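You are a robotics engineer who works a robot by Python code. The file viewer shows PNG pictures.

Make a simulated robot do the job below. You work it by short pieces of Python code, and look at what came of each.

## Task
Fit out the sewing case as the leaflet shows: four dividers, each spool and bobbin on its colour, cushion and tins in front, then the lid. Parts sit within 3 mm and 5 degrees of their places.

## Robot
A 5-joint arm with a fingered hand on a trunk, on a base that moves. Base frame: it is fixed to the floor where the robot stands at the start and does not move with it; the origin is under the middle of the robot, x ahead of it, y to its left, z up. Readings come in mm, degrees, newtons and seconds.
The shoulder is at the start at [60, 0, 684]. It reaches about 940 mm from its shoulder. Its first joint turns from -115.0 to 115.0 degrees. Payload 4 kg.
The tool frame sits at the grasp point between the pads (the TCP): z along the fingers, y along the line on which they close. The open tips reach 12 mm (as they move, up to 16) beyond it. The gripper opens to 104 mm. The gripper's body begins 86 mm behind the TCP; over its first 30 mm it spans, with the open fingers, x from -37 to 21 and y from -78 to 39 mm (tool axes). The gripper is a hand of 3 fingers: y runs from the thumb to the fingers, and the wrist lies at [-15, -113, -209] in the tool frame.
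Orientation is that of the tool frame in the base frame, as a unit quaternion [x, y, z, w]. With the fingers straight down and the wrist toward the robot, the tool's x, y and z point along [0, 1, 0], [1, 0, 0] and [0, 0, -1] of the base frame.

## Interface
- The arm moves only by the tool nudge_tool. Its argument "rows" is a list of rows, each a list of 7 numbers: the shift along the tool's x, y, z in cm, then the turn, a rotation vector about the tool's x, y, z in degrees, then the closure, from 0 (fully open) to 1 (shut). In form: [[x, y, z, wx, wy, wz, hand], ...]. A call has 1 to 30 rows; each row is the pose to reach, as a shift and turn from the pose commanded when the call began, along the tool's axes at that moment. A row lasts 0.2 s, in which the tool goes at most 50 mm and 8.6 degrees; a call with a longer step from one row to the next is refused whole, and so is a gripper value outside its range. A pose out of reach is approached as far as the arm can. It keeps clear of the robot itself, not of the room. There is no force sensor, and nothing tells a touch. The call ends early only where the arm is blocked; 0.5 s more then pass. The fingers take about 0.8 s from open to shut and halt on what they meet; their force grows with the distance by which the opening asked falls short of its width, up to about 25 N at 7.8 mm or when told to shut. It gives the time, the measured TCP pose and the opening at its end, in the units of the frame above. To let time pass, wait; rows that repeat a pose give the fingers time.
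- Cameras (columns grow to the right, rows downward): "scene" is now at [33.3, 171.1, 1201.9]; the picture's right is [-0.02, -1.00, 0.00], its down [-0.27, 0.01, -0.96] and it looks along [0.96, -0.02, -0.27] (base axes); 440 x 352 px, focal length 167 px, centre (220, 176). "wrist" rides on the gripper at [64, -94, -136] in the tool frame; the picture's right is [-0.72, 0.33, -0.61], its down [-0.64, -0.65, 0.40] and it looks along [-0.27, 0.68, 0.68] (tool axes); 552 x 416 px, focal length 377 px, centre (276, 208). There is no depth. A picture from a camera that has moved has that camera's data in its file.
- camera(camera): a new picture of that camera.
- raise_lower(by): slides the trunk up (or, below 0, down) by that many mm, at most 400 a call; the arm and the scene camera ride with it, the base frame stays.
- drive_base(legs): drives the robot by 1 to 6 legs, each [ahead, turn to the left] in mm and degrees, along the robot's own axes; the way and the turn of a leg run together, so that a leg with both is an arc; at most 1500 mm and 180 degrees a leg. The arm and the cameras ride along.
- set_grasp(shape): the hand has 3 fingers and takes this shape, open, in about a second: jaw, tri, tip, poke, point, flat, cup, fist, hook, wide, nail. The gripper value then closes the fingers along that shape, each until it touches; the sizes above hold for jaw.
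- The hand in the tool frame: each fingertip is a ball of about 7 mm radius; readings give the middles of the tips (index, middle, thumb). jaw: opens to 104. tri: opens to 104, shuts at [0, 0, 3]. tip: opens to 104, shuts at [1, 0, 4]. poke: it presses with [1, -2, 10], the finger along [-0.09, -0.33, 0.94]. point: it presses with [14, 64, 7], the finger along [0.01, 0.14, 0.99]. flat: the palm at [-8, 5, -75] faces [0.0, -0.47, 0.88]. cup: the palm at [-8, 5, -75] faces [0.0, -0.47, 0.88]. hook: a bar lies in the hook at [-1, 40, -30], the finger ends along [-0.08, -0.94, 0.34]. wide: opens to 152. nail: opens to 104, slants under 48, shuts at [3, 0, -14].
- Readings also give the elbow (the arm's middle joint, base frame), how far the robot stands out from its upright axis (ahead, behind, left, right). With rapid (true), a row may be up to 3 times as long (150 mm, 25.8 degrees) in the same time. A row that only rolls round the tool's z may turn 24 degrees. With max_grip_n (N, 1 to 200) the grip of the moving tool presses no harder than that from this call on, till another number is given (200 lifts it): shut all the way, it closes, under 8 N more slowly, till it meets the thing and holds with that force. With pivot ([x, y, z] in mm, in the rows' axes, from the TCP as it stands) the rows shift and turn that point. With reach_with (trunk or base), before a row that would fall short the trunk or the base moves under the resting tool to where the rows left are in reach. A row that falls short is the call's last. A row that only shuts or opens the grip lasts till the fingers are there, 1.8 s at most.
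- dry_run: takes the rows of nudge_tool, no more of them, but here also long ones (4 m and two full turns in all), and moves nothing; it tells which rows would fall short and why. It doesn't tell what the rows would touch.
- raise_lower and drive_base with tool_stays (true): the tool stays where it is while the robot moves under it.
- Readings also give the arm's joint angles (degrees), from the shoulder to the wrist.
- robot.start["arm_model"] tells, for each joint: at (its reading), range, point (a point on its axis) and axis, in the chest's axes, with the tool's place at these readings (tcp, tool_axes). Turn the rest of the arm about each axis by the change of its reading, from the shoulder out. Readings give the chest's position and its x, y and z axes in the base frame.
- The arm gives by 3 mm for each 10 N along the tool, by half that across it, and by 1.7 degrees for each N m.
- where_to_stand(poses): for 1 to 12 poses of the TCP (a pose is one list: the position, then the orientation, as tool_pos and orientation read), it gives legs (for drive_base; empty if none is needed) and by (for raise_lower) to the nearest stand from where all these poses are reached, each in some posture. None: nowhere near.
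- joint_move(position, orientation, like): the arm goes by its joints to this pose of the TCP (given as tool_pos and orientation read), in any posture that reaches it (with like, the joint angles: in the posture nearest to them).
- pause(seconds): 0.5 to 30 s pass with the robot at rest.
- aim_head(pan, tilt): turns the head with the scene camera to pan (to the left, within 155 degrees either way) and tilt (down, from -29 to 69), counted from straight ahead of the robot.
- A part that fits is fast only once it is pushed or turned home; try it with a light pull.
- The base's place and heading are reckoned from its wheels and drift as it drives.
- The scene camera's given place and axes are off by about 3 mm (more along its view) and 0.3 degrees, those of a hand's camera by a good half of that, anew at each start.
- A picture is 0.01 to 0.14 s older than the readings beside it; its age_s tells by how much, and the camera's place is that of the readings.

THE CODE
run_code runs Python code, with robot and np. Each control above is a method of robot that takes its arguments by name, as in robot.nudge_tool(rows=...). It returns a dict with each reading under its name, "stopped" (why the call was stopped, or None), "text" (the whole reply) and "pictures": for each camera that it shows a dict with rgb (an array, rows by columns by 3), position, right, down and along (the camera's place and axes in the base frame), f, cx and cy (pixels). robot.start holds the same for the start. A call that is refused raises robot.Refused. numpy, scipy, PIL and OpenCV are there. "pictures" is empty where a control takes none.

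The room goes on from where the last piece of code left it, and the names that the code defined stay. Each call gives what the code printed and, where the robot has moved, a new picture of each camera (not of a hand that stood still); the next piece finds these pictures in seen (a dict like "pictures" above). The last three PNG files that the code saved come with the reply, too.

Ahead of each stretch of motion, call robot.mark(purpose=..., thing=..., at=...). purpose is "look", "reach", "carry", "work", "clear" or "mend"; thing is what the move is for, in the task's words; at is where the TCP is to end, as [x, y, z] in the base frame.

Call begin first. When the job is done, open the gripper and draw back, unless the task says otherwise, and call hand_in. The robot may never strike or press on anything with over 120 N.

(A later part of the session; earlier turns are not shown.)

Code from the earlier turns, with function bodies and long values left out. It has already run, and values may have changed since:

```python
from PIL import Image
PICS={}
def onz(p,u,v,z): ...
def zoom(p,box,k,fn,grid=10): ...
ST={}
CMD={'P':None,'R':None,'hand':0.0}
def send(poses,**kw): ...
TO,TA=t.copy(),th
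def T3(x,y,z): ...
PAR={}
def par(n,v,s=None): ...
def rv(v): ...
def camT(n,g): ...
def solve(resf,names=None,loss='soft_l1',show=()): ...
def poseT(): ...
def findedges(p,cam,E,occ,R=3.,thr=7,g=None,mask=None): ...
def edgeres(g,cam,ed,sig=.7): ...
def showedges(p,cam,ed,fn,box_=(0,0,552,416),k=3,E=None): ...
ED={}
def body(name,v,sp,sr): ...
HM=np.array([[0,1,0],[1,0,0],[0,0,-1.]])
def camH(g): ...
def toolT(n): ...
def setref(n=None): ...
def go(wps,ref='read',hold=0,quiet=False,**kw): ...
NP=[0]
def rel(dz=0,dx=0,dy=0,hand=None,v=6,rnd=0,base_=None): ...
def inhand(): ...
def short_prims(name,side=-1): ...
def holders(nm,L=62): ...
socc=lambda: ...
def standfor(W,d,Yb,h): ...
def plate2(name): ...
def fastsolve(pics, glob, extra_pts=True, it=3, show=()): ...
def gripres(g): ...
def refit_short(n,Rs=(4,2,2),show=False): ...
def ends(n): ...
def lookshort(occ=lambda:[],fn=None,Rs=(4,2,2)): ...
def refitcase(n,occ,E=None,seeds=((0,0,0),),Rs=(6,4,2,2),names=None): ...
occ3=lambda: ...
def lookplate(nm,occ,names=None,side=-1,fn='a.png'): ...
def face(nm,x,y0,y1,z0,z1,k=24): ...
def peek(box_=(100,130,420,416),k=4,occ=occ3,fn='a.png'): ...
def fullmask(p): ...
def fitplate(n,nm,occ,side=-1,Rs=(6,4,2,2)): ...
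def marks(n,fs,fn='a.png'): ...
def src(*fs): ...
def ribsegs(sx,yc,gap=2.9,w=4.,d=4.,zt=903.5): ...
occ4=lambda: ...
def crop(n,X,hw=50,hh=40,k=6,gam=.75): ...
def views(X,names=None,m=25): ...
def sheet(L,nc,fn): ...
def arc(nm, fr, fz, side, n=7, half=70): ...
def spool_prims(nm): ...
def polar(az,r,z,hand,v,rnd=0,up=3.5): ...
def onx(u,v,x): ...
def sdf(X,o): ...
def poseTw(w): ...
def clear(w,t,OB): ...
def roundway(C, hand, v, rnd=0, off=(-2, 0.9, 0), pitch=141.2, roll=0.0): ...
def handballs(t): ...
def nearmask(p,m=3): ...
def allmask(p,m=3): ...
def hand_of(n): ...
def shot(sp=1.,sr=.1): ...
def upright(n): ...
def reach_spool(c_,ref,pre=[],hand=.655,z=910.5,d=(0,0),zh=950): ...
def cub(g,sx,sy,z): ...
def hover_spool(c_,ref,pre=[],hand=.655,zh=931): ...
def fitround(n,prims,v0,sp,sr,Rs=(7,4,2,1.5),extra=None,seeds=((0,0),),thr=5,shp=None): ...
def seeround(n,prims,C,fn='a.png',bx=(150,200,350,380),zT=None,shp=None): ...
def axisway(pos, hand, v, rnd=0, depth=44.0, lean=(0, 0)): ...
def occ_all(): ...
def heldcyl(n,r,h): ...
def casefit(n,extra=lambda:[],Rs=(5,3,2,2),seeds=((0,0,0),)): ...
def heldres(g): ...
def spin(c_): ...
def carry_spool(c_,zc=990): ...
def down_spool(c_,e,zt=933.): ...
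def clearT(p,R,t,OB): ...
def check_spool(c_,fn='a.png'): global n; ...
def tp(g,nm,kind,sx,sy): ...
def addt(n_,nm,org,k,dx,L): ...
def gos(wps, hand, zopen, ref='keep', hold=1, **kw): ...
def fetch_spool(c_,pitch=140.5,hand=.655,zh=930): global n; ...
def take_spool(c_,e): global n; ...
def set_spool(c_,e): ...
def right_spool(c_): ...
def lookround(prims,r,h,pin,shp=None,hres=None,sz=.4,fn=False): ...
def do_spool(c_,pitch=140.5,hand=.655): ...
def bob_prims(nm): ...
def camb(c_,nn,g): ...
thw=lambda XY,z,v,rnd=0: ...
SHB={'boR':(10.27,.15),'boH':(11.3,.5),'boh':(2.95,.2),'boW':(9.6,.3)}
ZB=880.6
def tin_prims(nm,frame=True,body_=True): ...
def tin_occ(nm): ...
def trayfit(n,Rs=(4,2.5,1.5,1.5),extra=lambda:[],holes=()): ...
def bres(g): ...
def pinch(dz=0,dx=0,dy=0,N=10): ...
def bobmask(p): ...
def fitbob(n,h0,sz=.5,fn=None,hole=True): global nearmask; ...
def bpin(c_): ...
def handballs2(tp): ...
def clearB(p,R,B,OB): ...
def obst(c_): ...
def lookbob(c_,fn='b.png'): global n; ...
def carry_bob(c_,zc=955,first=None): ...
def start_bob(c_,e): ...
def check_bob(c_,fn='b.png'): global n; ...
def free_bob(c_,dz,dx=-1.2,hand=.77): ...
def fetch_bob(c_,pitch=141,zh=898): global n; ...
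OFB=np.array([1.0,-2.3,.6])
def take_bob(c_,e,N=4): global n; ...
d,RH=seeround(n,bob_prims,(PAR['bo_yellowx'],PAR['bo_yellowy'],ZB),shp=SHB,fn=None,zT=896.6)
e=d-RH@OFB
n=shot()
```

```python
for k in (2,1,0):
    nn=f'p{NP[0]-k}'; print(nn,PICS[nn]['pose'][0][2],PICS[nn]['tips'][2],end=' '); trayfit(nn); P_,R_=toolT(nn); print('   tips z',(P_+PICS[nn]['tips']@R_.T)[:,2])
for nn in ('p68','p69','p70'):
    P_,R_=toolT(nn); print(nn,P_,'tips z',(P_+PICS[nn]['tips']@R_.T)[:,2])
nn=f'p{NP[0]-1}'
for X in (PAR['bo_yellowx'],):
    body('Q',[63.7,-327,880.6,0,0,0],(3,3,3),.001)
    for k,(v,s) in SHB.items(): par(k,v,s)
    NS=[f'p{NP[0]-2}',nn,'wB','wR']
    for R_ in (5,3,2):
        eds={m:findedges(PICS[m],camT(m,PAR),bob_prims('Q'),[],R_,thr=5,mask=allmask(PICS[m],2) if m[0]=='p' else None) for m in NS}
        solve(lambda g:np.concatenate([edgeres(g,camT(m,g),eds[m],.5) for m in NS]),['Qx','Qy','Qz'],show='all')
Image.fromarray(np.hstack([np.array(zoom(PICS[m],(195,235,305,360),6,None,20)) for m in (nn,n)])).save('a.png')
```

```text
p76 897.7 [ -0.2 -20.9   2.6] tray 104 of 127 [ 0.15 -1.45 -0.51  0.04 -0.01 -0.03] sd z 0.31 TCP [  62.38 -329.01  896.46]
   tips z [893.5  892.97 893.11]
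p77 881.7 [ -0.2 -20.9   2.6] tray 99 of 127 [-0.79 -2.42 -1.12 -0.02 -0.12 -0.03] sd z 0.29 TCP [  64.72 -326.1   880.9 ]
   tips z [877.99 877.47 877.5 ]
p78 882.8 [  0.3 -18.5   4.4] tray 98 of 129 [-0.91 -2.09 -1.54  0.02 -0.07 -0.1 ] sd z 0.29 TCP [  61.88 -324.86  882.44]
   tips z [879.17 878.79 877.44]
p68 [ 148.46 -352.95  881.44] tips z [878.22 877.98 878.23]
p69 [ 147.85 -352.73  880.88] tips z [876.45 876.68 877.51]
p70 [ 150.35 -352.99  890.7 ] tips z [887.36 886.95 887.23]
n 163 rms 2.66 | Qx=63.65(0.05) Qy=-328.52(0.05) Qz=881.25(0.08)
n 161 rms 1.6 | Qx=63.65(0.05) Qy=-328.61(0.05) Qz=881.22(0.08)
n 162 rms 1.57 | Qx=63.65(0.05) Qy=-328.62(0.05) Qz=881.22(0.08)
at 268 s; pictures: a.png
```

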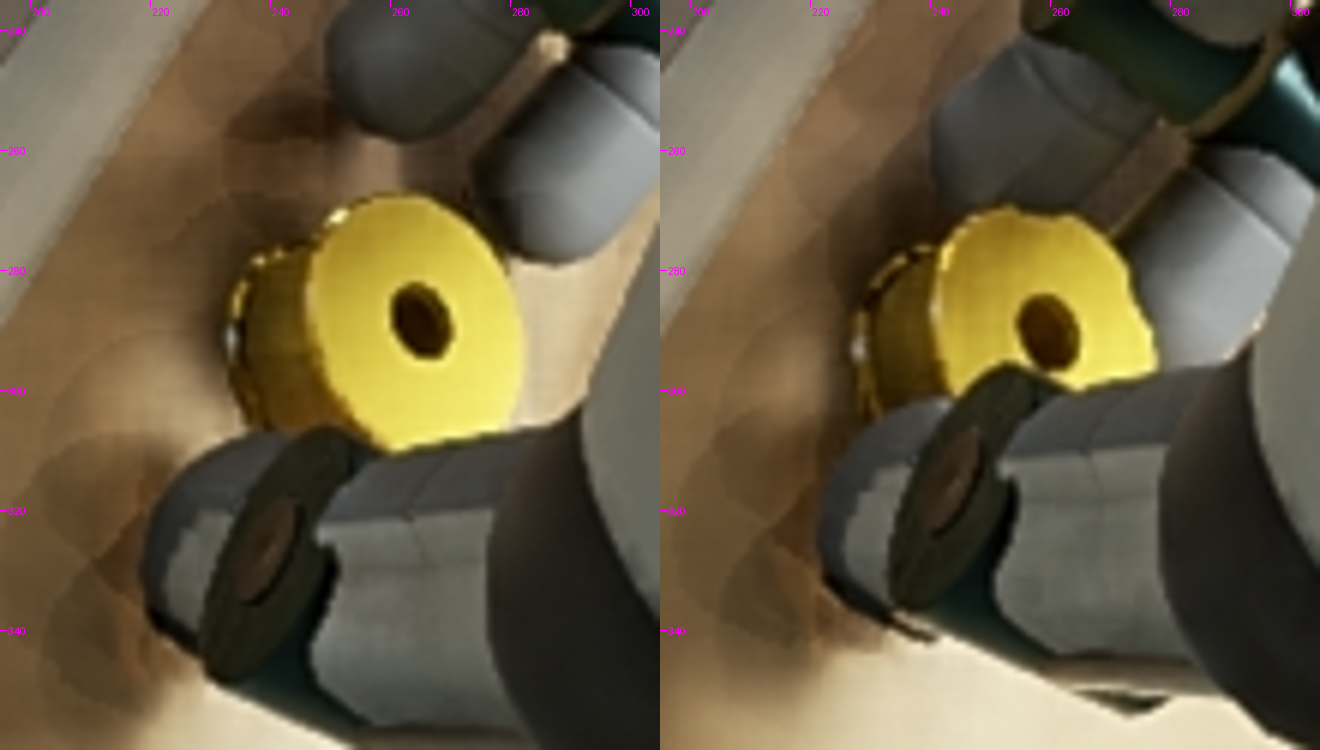

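```python
ZB=881.2
robot.mark(purpose='carry',thing='yellow bobbin',at=T3(453.3,-219.4,912).tolist())
h0=inhand(); go([rel(5,v=2.5),rel(16,v=6)],ref='keep',hold=1); print(ST['fingertips'])
n=shot(); fitbob(n,[-1.5,-2,-1.3,0,2,0],.4,'a.png'); trayfit(n)
```

```text
t 268.7 P [599.9 125.3 897.1] err [ 1.16 -1.83 -0.3 ] rot err [-0.25 -0.05  0.2 ] w 6.9 q [  0.3  12.5 145.3 -16.9  -0.3] chest [141.3, 148.6, 1093.2] base [143.8, 148.9, -4.3]
[[5.7, 10.7, 3.7], [-11.8, 10.0, 3.9], [-0.3, -16.5, 3.9]]
fit 22 of 23 [-1.51 -1.63 -1.29 -2.86  2.82] sd [0.27 0.19 0.39 0.94 1.31] shape [10.29 11.08  2.94  9.62]
tray 93 of 132 [ 0.05 -2.25 -1.64  0.05 -0.11 -0.09] sd z 0.31 TCP [  65.13 -325.84  895.84]
at 269 s; pictures: scene, wrist, a.png
```

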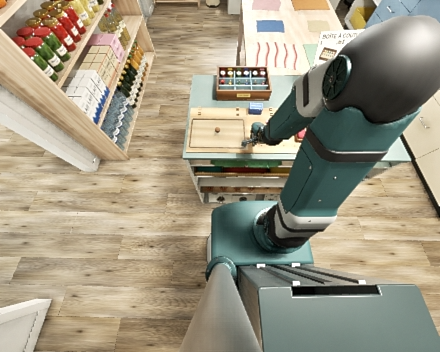

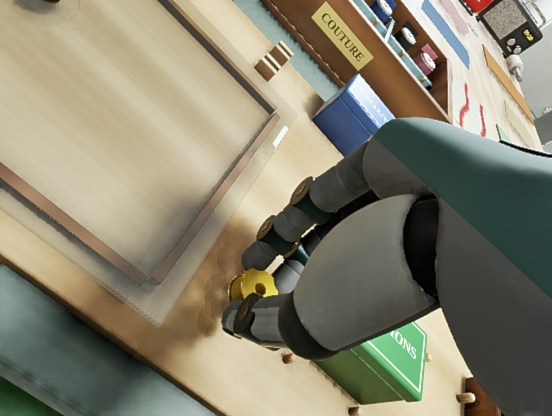

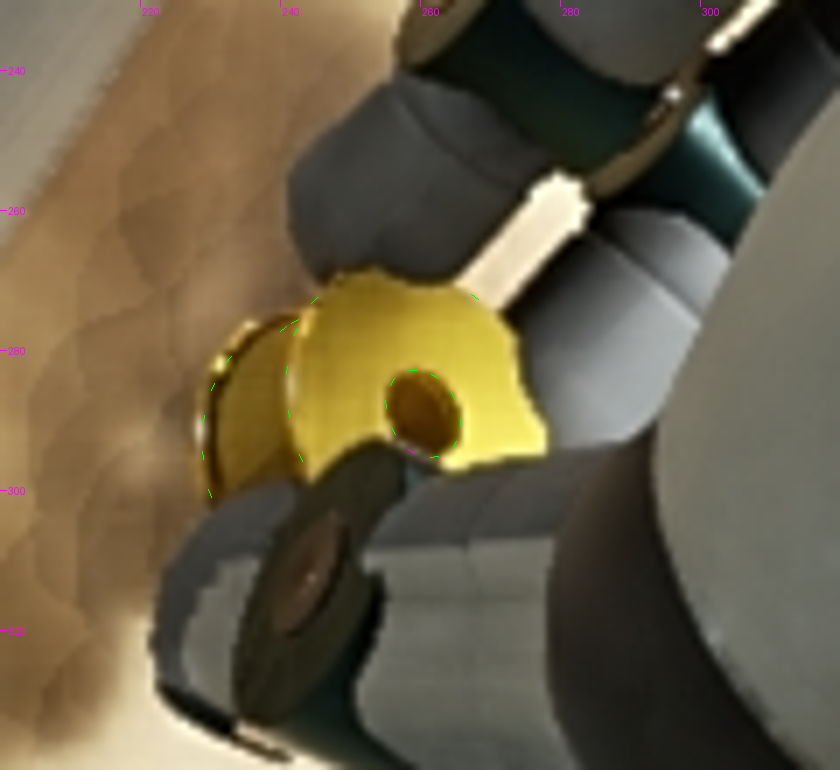

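```python
PAR['Ha']*=.6
PAR['hb']=908.6
e,M=carry_bob('yellow'); showedges(PICS[n],camT(n,PAR),ED[n],'a.png',(0,100,400,416),4)
```

```text
room at hover [(16.8, 'c31'), (18.1, 'c33')] [-6.37 65.94 40.75 33.48  2.68]
t 272.1 P [999.7 187.1 929.2] err [-0.16 -1.05  0.48] rot err [-0.18 -0.18  0.13] w 9.4 q [-6.3 65.8 41.1 32.9  2.4] chest [141.5, 148.6, 1093.2] base [143.7, 148.9, -4.3]
fit 22 of 22 [-1.14 -1.99 -1.27 -2.56  2.74] sd [0.25 0.18 0.34 0.94 1.37] shape [10.29 11.08  2.95  9.78]
case 109 of 123 [ 0.1   0.51  0.53  0.1   0.01 -0.3 ]
underside from pin [-0.63 -1.49  7.24] lean [-0.41  0.96] TCP [ 453.41 -218.66  928.92] w 9.4
at 272 s; pictures: scene, wrist, b.png, a.png
```

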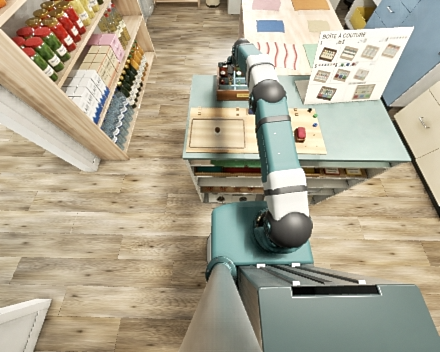

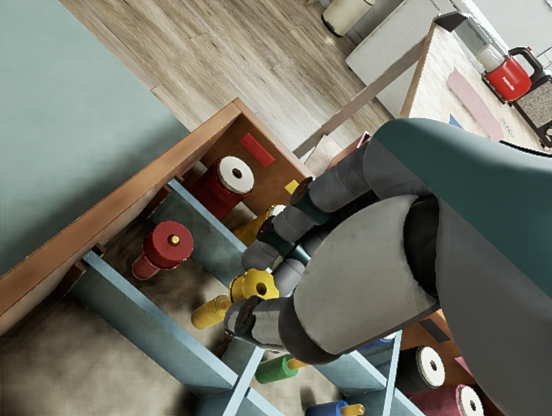

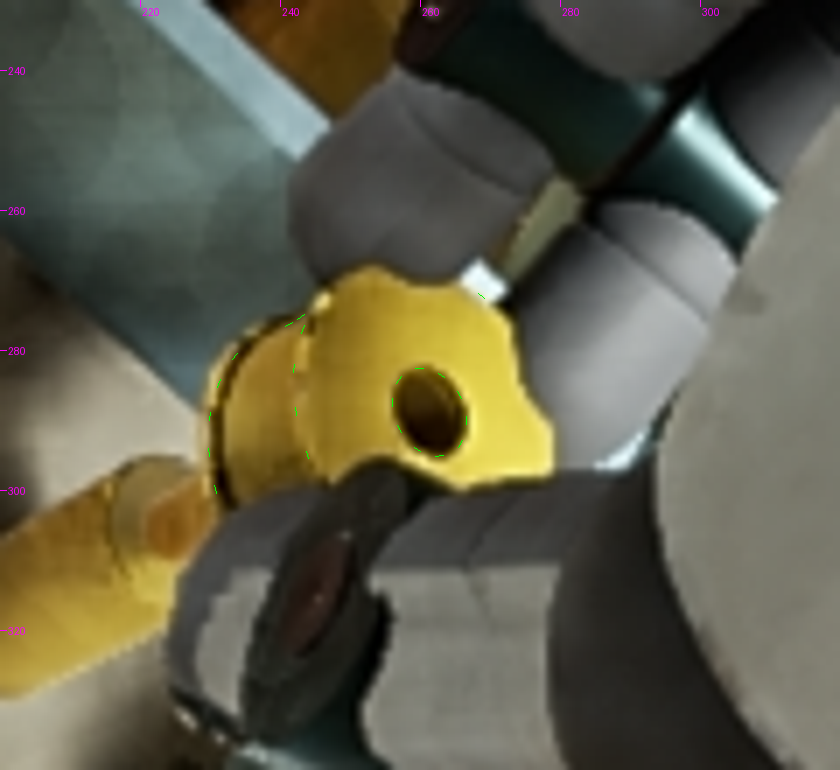

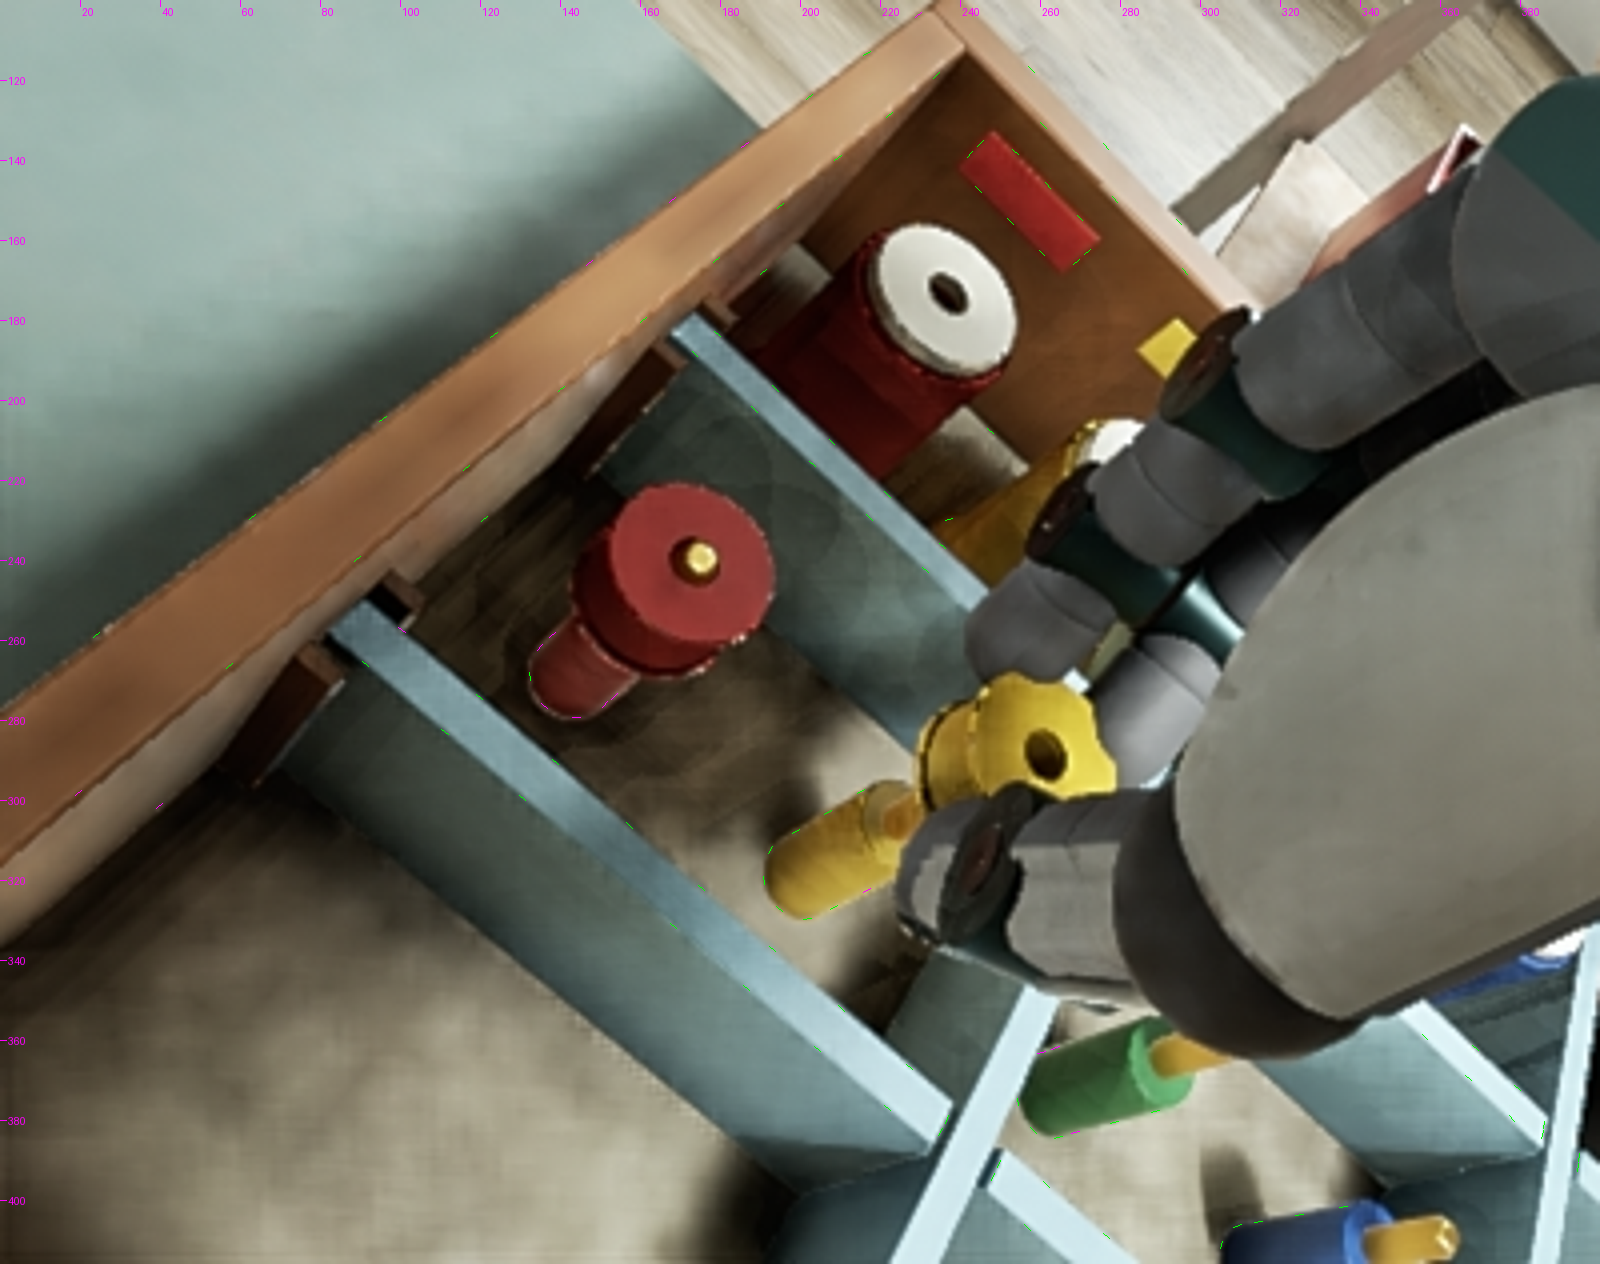

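```python
def start_bob(c_,e,gx=.8,gy=.9):
    h0=inhand(); dx,dy=-gx*e[0],-gy*e[1]; dz=-(e[2]+1.2); z0=toolT(n)[0][2]
    go([rel(-2,dx=dx,dy=dy,v=2.5,rnd=1),rel(dz,dx=dx,dy=dy,v=3)],ref='keep',hold=1)
    e,M=lookbob(c_); short=toolT(n)[0][2]-z0-dz; print('shift in hand',inhand()-h0,'short by',short); return e,short
e,short=start_bob('yellow',e)
```

```text
t 273.4 P [1001.   188.8  919.7] err [ 0.49 -0.62 -0.58] rot err [-0.1  -0.44  0.03] w 9.4 q [-6.5 66.7 40.6 32.5  2.5] chest [141.4, 148.6, 1093.2] base [143.8, 148.9, -4.3]
fit 21 of 22 [-1.06 -2.   -1.32 -1.09  2.3 ] sd [0.25 0.18 0.34 0.94 1.36] shape [10.12 11.11  2.98  9.76]
case 102 of 119 [ 0.46 -0.41  0.1   0.03  0.05 -0.24]
underside from pin [ 0.28  0.62 -0.91] lean [-0.67 -0.62] TCP [ 454.18 -216.87  920.82] w 9.4
shift in hand [ 0.08 -0.02 -0.04  1.47 -0.44  0.  ] short by 0.3337657313206357
at 273 s; pictures: scene, wrist, b.png
```

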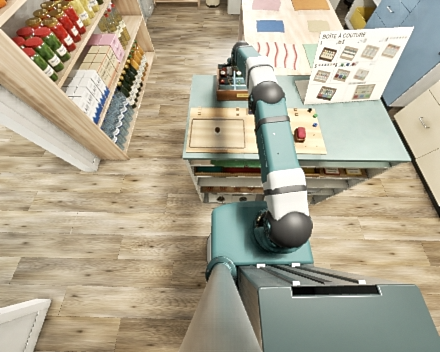

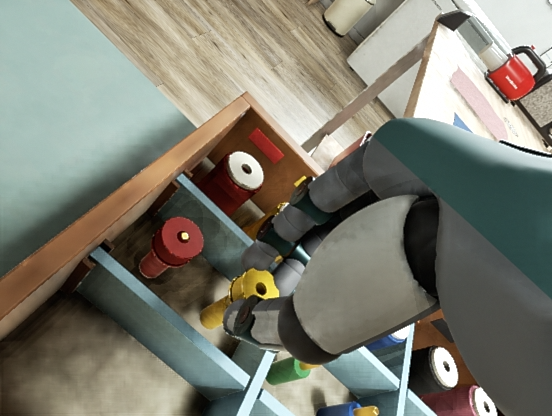

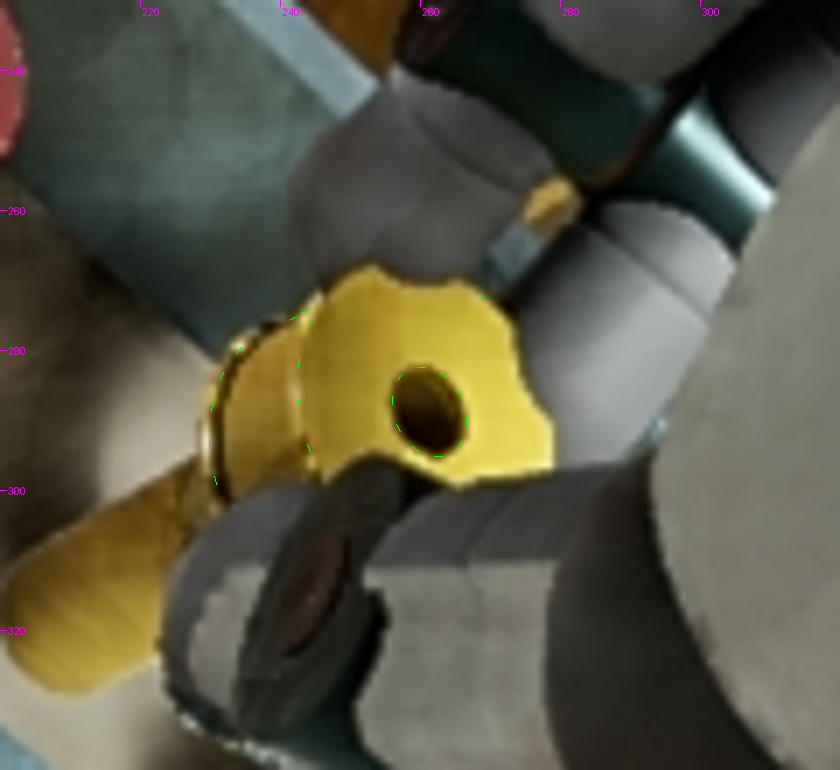

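```python
def finish_bob(c_,e):
    p,R=toolT(n); dx,dy=-.4*e[0],-.5*e[1]
    zt=min(z for z in np.arange(908.5,920,.25) if clearT(np.r_[p[0]+dx-.8,p[1]+dy,z],R,18.8,obst(c_))[0][0]>=.5); zt=max(zt,907.7-PAR['Hz']+.8); print('release at',zt)
    h0=inhand(); dz=zt-p[2]
    go([rel(dz,dx=dx,dy=dy,v=3)],ref='keep',hold=1,quiet=True)
    e,M=lookbob(c_,None); short=toolT(n)[0][2]-p[2]-dz; print('short by',short,'shift',inhand()-h0)
    assert short<2 and e[2]<-4.5 and np.hypot(e[0],e[1])<2 and np.abs(inhand()-h0)[:3].max()<1.5
    robot.mark(purpose='clear',thing=c_+' bobbin',at=CMD['P'].tolist())
    P=CMD['P']+rv([0,0,TA])@np.array([-.8,0,0]); send([(P,CMD['R'].copy(),.79)]*2); print(ST['clock'],ST['width'],ST['fingertips']); check_bob(c_)
finish_bob('yellow',e)
```

```text
release at 910.75
fit 22 of 23 [-1.09 -2.06 -1.34  0.32  1.6 ] sd [0.25 0.18 0.34 0.93 1.63] shape [10.2  11.01  3.03  9.77]
case 94 of 108 [-0.06 -0.4   0.76  0.02  0.03 -0.28]
underside from pin [  0.52   0.71 -10.42] lean [-1.18 -2.08] TCP [ 454.34 -217.02  911.32] w 9.4
short by 0.5709151156472672 shift [-0.03 -0.05 -0.02  1.41 -0.7   0.  ]
275.7 20.3 [[6.0, 18.0, 4.4], [-10.7, 17.3, 4.0], [-0.6, -20.3, 2.6]]
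case 87 of 106 [-1.35 -0.75 -0.08  0.03  0.   -0.24]
bobbin top from pin 0.011013035163102813 -0.06656083784795896 908.135273605305 21 TCP [ 453.41 -216.59  911.03]
at 276 s; pictures: scene, wrist, b.png
```

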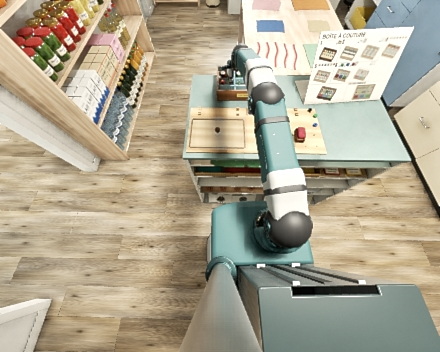

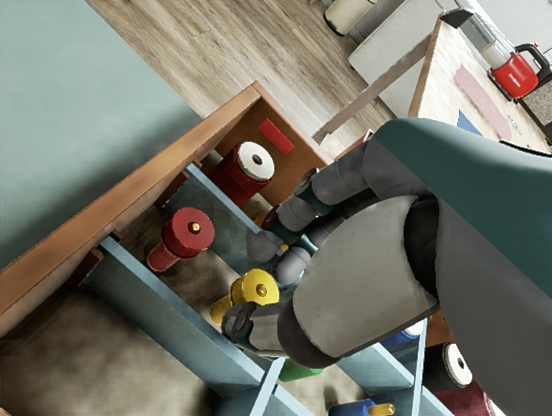

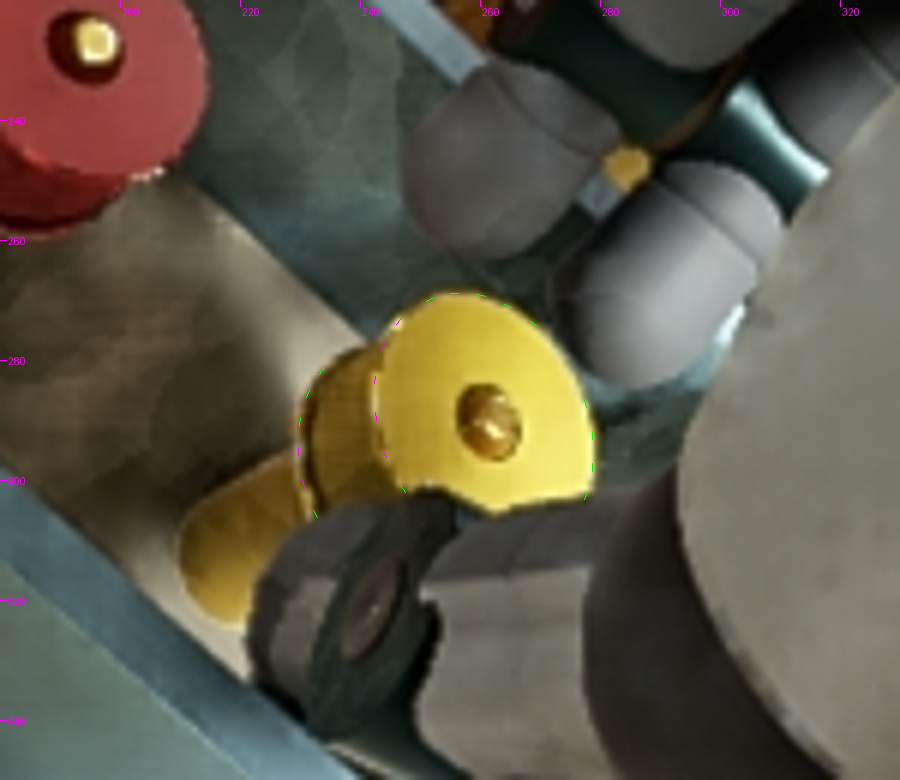

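```python
def seebob(n,XY,zT=None,sz=1.2,fn='a.png'):
    p,R=poseT(); RH=R@HM.T; p[2]=(p[2]+CMD['P'][2])/2-.5 if zT is None else zT
    v=RH.T@(np.r_[XY,ZB]-p); a,b=upright(n)
    ed=fitround(n,bob_prims,[*v,a,b,0],(3,3,sz),(.3,.3,.001),seeds=((0,0),(2.5,0),(-2.5,0),(0,2.5),(0,-2.5)),shp={**SHB,'boR':(10.24,.05)})
    if fn: showedges(PICS[n],camH(PAR),ed,fn,(190,220,330,350),6)
    return RH@inhand()[:3]-RH@OFB
def fetch_bob(c_,pitch=142.5,zh=898):
    global n
    X,Y=PAR['bo_'+c_+'x'],PAR['bo_'+c_+'y']; robot.mark(purpose='reach',thing=c_+' bobbin',at=T3(X,Y,881).tolist())
    setref(n); R=lambda z,v,rnd=0:roundway((X,Y,z),.73,v,rnd,off=(OFB[1],OFB[0],0),pitch=pitch)
    gos([rel(15,v=14),rel(962-CMD['P'][2],v=28,rnd=25),R(950,45,30),R(zh,20)],.73,938)
    n=shot(); e=seebob(n,(X,Y)); print('to go',e); return e
OFB=np.array([.6,-2.3,.3])
print('leaflet foot',onz(camT('p28',PAR),240,135,865),onz(camT('p29',PAR),254,122,865))
e=fetch_bob('green')
```

```text
leaflet foot [ 328.1 -619.3  865. ] [ 326.48 -617.66  865.  ]
t 279.8 P [ 743.  -222.7  900.9] err [ 4.25 -1.27  2.91] rot err [-0.06  0.09  0.21] w 24.6 q [31.  41.5 91.2  9.8 -0.1] chest [141.4, 148.5, 1093.2] base [143.8, 148.9, -4.3]
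fit 30 of 33 [ -3.17  -1.39 -18.09   0.06   0.51] sd [0.53 0.35 0.87 0.28 0.29] shape [10.23 11.45  3.    9.5 ]
to go [ -2.75   2.51 -18.43]
at 280 s; pictures: scene, wrist, a.png
```

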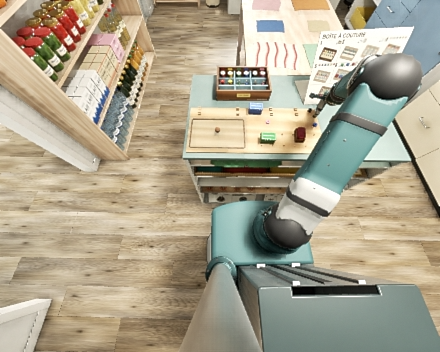

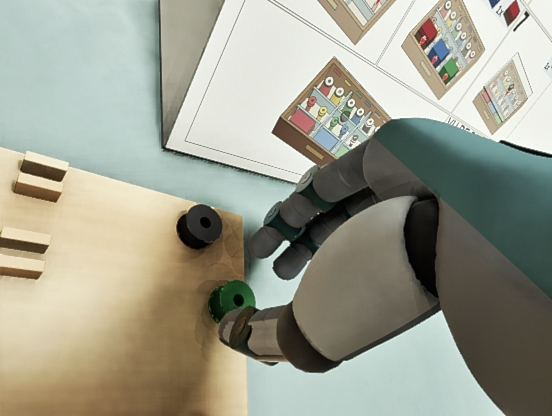

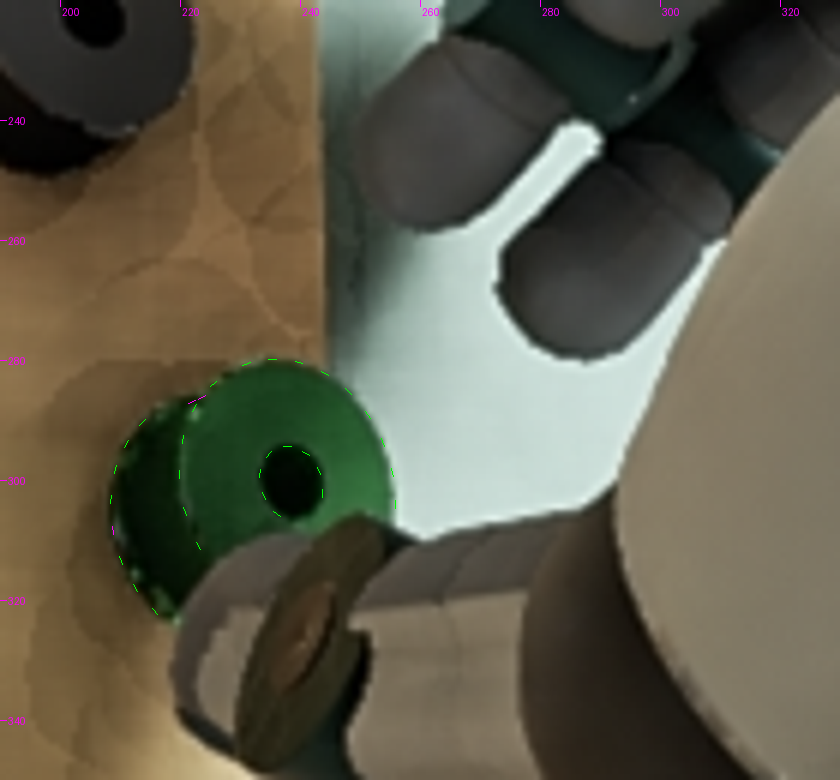

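```python
print(ST['fingertips'])
def take_bob(c_,e,N=4):
    global n
    XY=(PAR['bo_'+c_+'x'],PAR['bo_'+c_+'y']); zT=ZB-PAR['Hz']+e[2]
    go([rel(-2,dx=e[0],dy=e[1],v=4,rnd=1),rel(e[2],dx=e[0],dy=e[1],v=6)],ref='keep',hold=1)
    n=shot(); e2=seebob(n,XY,zT,.8,'b.png'); print('left',e2); assert np.hypot(*e2[:2])<2.4
    h0=inhand(); pinch(N=N); tp=np.array(ST['fingertips']); assert 22<(tp[0,1]+tp[1,1])/2-tp[2,1]<36
    n=shot(); fitbob(n,[h0[0]-.5,h0[1],h0[2],0,1,0],.3,'a.png')
take_bob('green',e)
```

```text
[[5.3, 21.2, 3.7], [-11.0, 20.9, 4.2], [0.5, -22.0, 3.5]]
t 281.0 P [ 738.6 -218.6  882.2] err [2.3  0.03 2.63] rot err [0.08 0.04 0.12] w 24.7 q [30.9 42.9 92.4  7.3  0. ] chest [141.4, 148.5, 1093.3] base [143.8, 148.9, -4.3]
fit 30 of 40 [ 1.53 -3.07  0.11 -0.21  0.38] sd [0.43 0.3  0.61 0.28 0.28] shape [10.25 10.75  2.96  9.22]
left [ 0.44 -1.12 -0.19]
281.9 11.1 [[6.4, 13.5, 4.4], [-11.7, 14.8, 5.1], [-0.4, -15.7, 3.8]]
fit 18 of 20 [ 0.73 -3.32  0.13 -0.44  1.93] sd [0.23 0.17 0.29 0.93 1.4 ] shape [10.33 11.48  2.99  9.53]
at 282 s; pictures: scene, wrist, b.png, a.png
```

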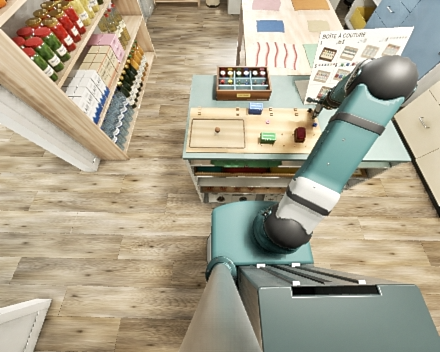

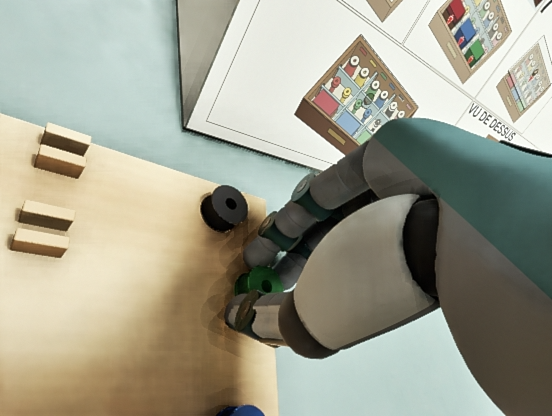

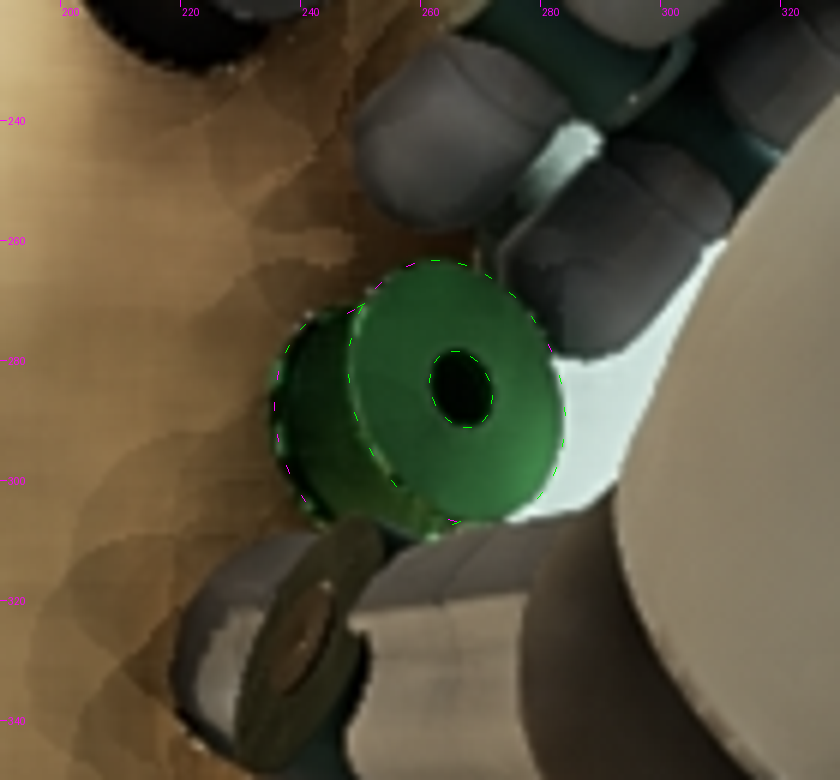

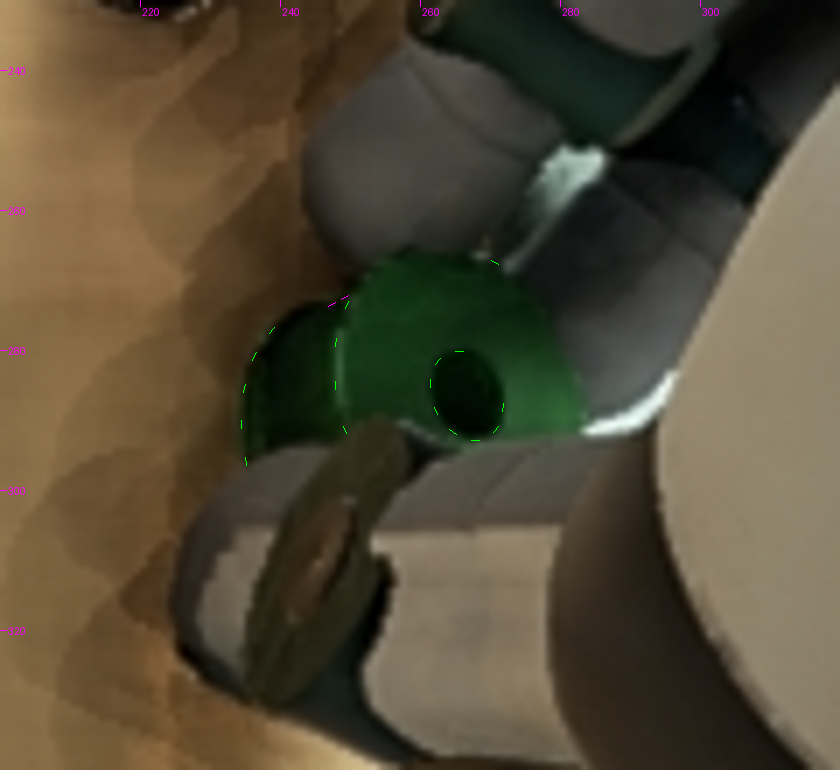

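```python
e,M=carry_bob('green',first=[rel(8,v=5)]); assert np.hypot(e[0],e[1])<4 and e[2]>3.5
e,short=start_bob('green',e)
```

```text
room at hover [(15.0, 'c31'), (15.5, 'c33')] [-3.09 64.17 44.   32.9   0.69]
t 285.7 P [993.2 140.8 927.2] err [ 0.94 -0.47  0.03] rot err [-0.16  0.24  0.24] w 13.0 q [-3.1 65.2 41.8 34.4  0.5] chest [141.5, 148.6, 1093.3] base [143.8, 148.9, -4.3]
fit 17 of 18 [ 1.37 -3.56  0.14 -2.23  2.17] sd [0.26 0.18 0.34 0.97 1.57] shape [10.24 11.51  2.96  9.96]
case 122 of 156 [-1.25 -0.65 -0.1   0.06 -0.12 -0.3 ]
underside from pin [ 0.33 -0.64  7.7 ] lean [0.28 1.96] TCP [ 452.03 -265.17  927.82] w 13.0
t 286.9 P [992.9 142.  919.4] err [0.83 0.13 1.13] rot err [-0.16  0.23  0.2 ] w 13.0 q [-3.2 65.7 42.3 33.5  0.6] chest [141.5, 148.6, 1093.2] base [143.8, 148.9, -4.3]
fit 18 of 19 [ 1.4  -3.6   0.17 -1.3   0.62] sd [0.27 0.19 0.34 0.96 1.77] shape [10.32 10.94  2.94  9.9 ]
case 115 of 147 [-1.83  0.32  0.41  0.04 -0.18 -0.3 ]
underside from pin [ 0.1   0.31 -0.68] lean [-1.1   0.87] TCP [ 451.48 -264.4   919.44] w 13.0
shift in hand [ 0.04 -0.05  0.02  0.93 -1.55  0.  ] short by 0.5094996600123061
at 287 s; pictures: scene, wrist, b.png
```

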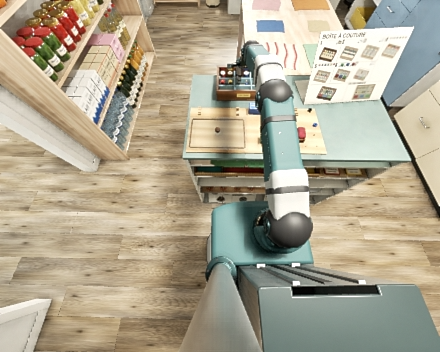

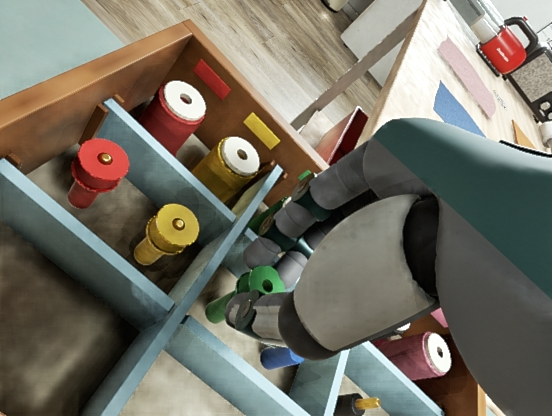

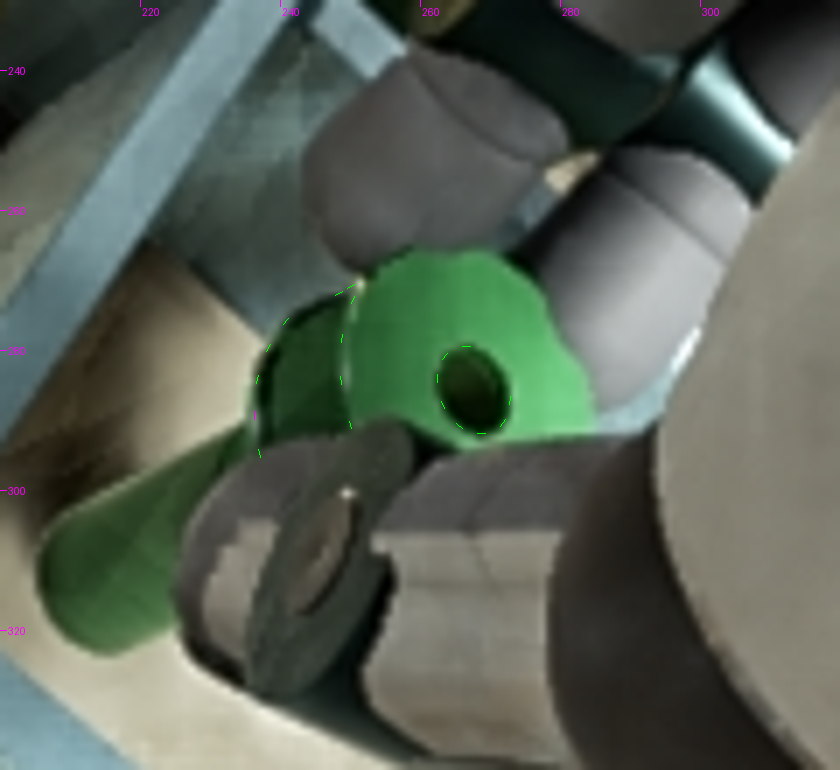

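```python
def finish_bob(c_,e):
    p,R=toolT(n); dx,dy=-.4*e[0],-.5*e[1]; sx=.55*(PAR['Hx']-.3)
    zs=[z for z in np.arange(908.5,915,.25) if clearT(np.r_[p[0]+dx+sx,p[1]+dy,z],R,18.8,obst(c_))[0][0]>=.5]; zt=max(min(zs) if zs else 913,907.7-PAR['Hz']+.8); print('release at',zt)
    h0=inhand(); dz=zt-p[2]
    go([rel(dz,dx=dx,dy=dy,v=3)],ref='keep',hold=1,quiet=True)
    e,M=lookbob(c_,None); short=toolT(n)[0][2]-p[2]-dz; print('short by',short,'shift',inhand()-h0)
    assert short<2 and e[2]<-4.5 and np.hypot(e[0],e[1])<2 and np.abs(inhand()-h0)[:3].max()<1.5
    robot.mark(purpose='clear',thing=c_+' bobbin',at=CMD['P'].tolist())
    P=CMD['P']+rv([0,0,TA])@np.array([sx,0,0]); send([(P,CMD['R'].copy(),.79)]*2); print(ST['clock'],ST['width'],ST['fingertips']); check_bob(c_)
    assert abs(PAR['Qz']-907.8)<1.5
finish_bob('green',e)
e=fetch_bob('blue')
```

```text
release at 910.0
fit 15 of 20 [ 1.68 -3.32  0.11 -2.83  2.8 ] sd [0.26 0.18 0.34 0.94 1.49] shape [10.17 11.09  2.59  9.51]
case 111 of 141 [-0.78 -0.26  0.03 -0.03 -0.11 -0.31]
underside from pin [  0.09   0.31 -11.41] lean [0.89 2.6 ] TCP [ 451.63 -264.35  908.73] w 13.0
short by -1.272908616036716 shift [ 0.27  0.28 -0.05 -1.53  2.18  0.  ]
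289.2 19.9 [[6.5, 18.3, 2.9], [-11.5, 17.2, 3.9], [0.0, -18.5, 2.4]]
case 107 of 138 [ 0.32 -0.55  0.33  0.13  0.13 -0.32]
bobbin top from pin 0.20717321590251458 0.1951430667864429 908.3134088740726 16 TCP [ 452.13 -264.36  908.81]
t 292.9 P [ 683.2 -201.9  899.2] err [2.1  0.23 1.21] rot err [-0.36 -0.31  0.24] w 27.7 q [ 32.7  33.9 105.9   2.3  -0.1] chest [141.3, 148.6, 1093.3] base [143.8, 148.9, -4.3]
fit 30 of 35 [ -1.1   -2.08 -18.24   0.21   1.1 ] sd [0.53 0.35 0.85 0.28 0.29] shape [10.2  11.7   3.    9.55]
to go [ -1.1    0.86 -18.57]
at 293 s; pictures: scene, wrist, b.png, a.png
```

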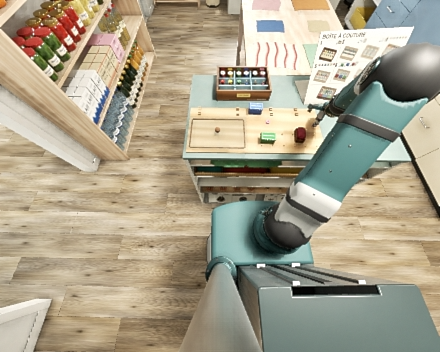

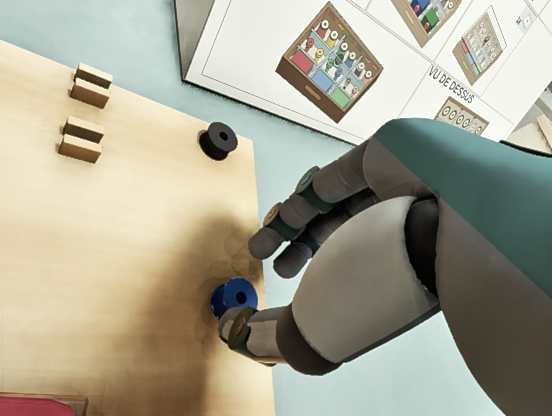

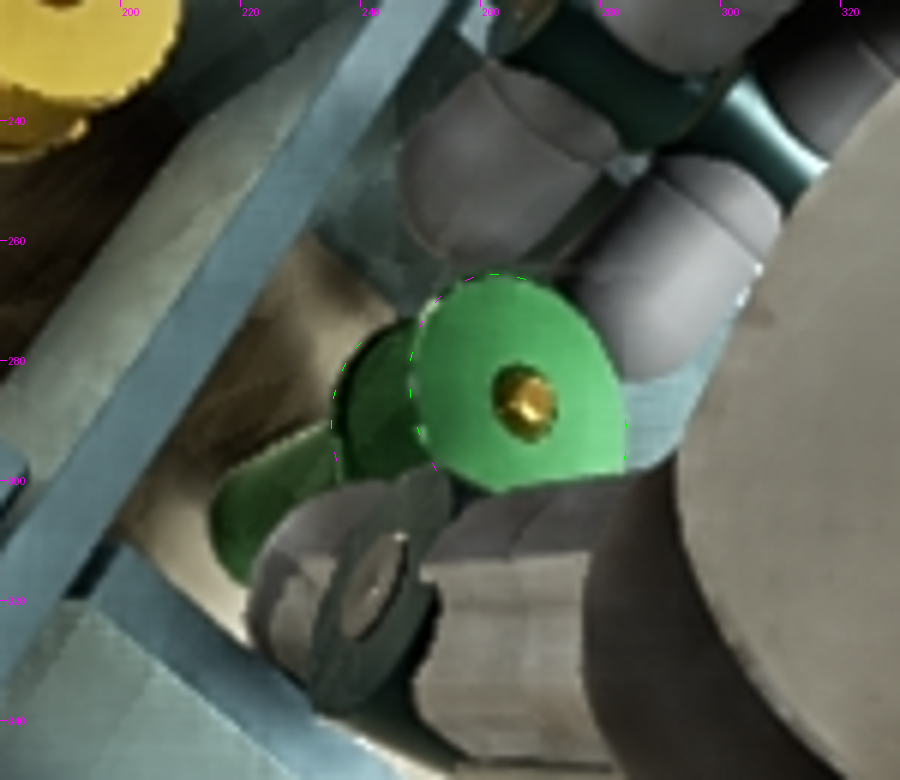

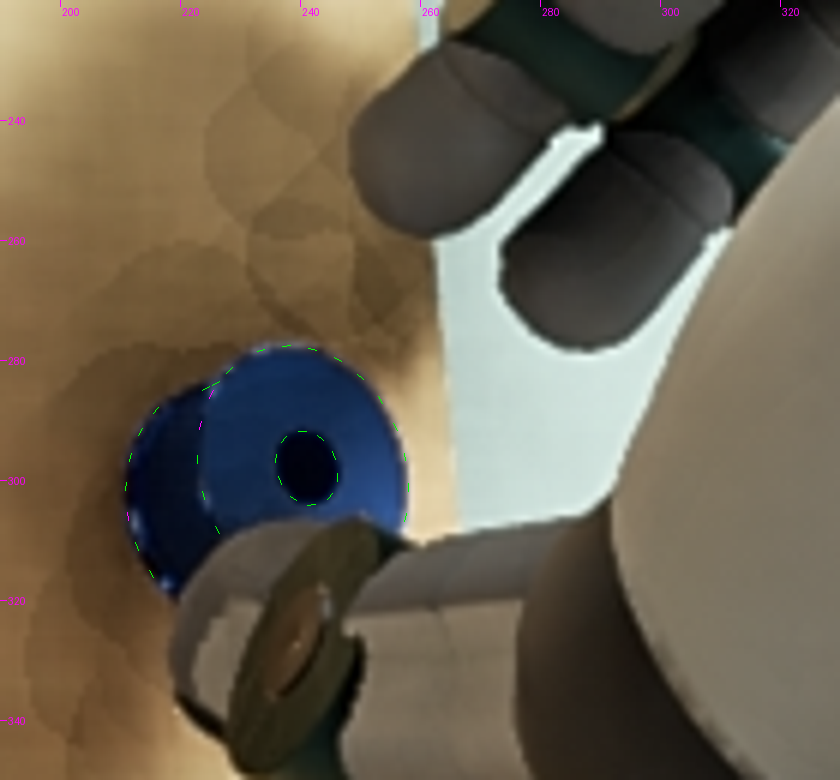

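```python
nBl=n
take_bob('blue',e); e,M=carry_bob('blue',first=[rel(8,v=5)]); assert np.hypot(e[0],e[1])<4 and e[2]>3.5
e,short=start_bob('blue',e)
```

```text
t 294.0 P [ 682.3 -202.7  881.4] err [ 2.19 -1.55  1.97] rot err [-0.41 -0.21  0.22] w 28.3 q [ 32.7  36.2 105.8   0.1  -0.1] chest [141.1, 148.8, 1093.3] base [143.8, 148.9, -4.3]
fit 29 of 37 [-1.83 -1.44  0.44  0.07  0.83] sd [0.44 0.29 0.62 0.28 0.28] shape [10.26 10.95  2.99  9.37]
left [-1.65  1.98  0.1 ]
Traceback (most recent call last):
  File "code152", line 2, in <module>
    take_bob('blue',e); e,M=carry_bob('blue',first=[rel(8,v=5)]); assert np.hypot(e[0],e[1])<4 and e[2]>3.5
    ~~~~~~~~^^^^^^^^^^
  File "code149", line 6, in take_bob
    n=shot(); e2=seebob(n,XY,zT,.8,'b.png'); print('left',e2); assert np.hypot(*e2[:2])<2.4
                                                                      ^^^^^^^^^^^^^^^^^^^^^
AssertionError
at 294 s; pictures: scene, wrist, b.png
```

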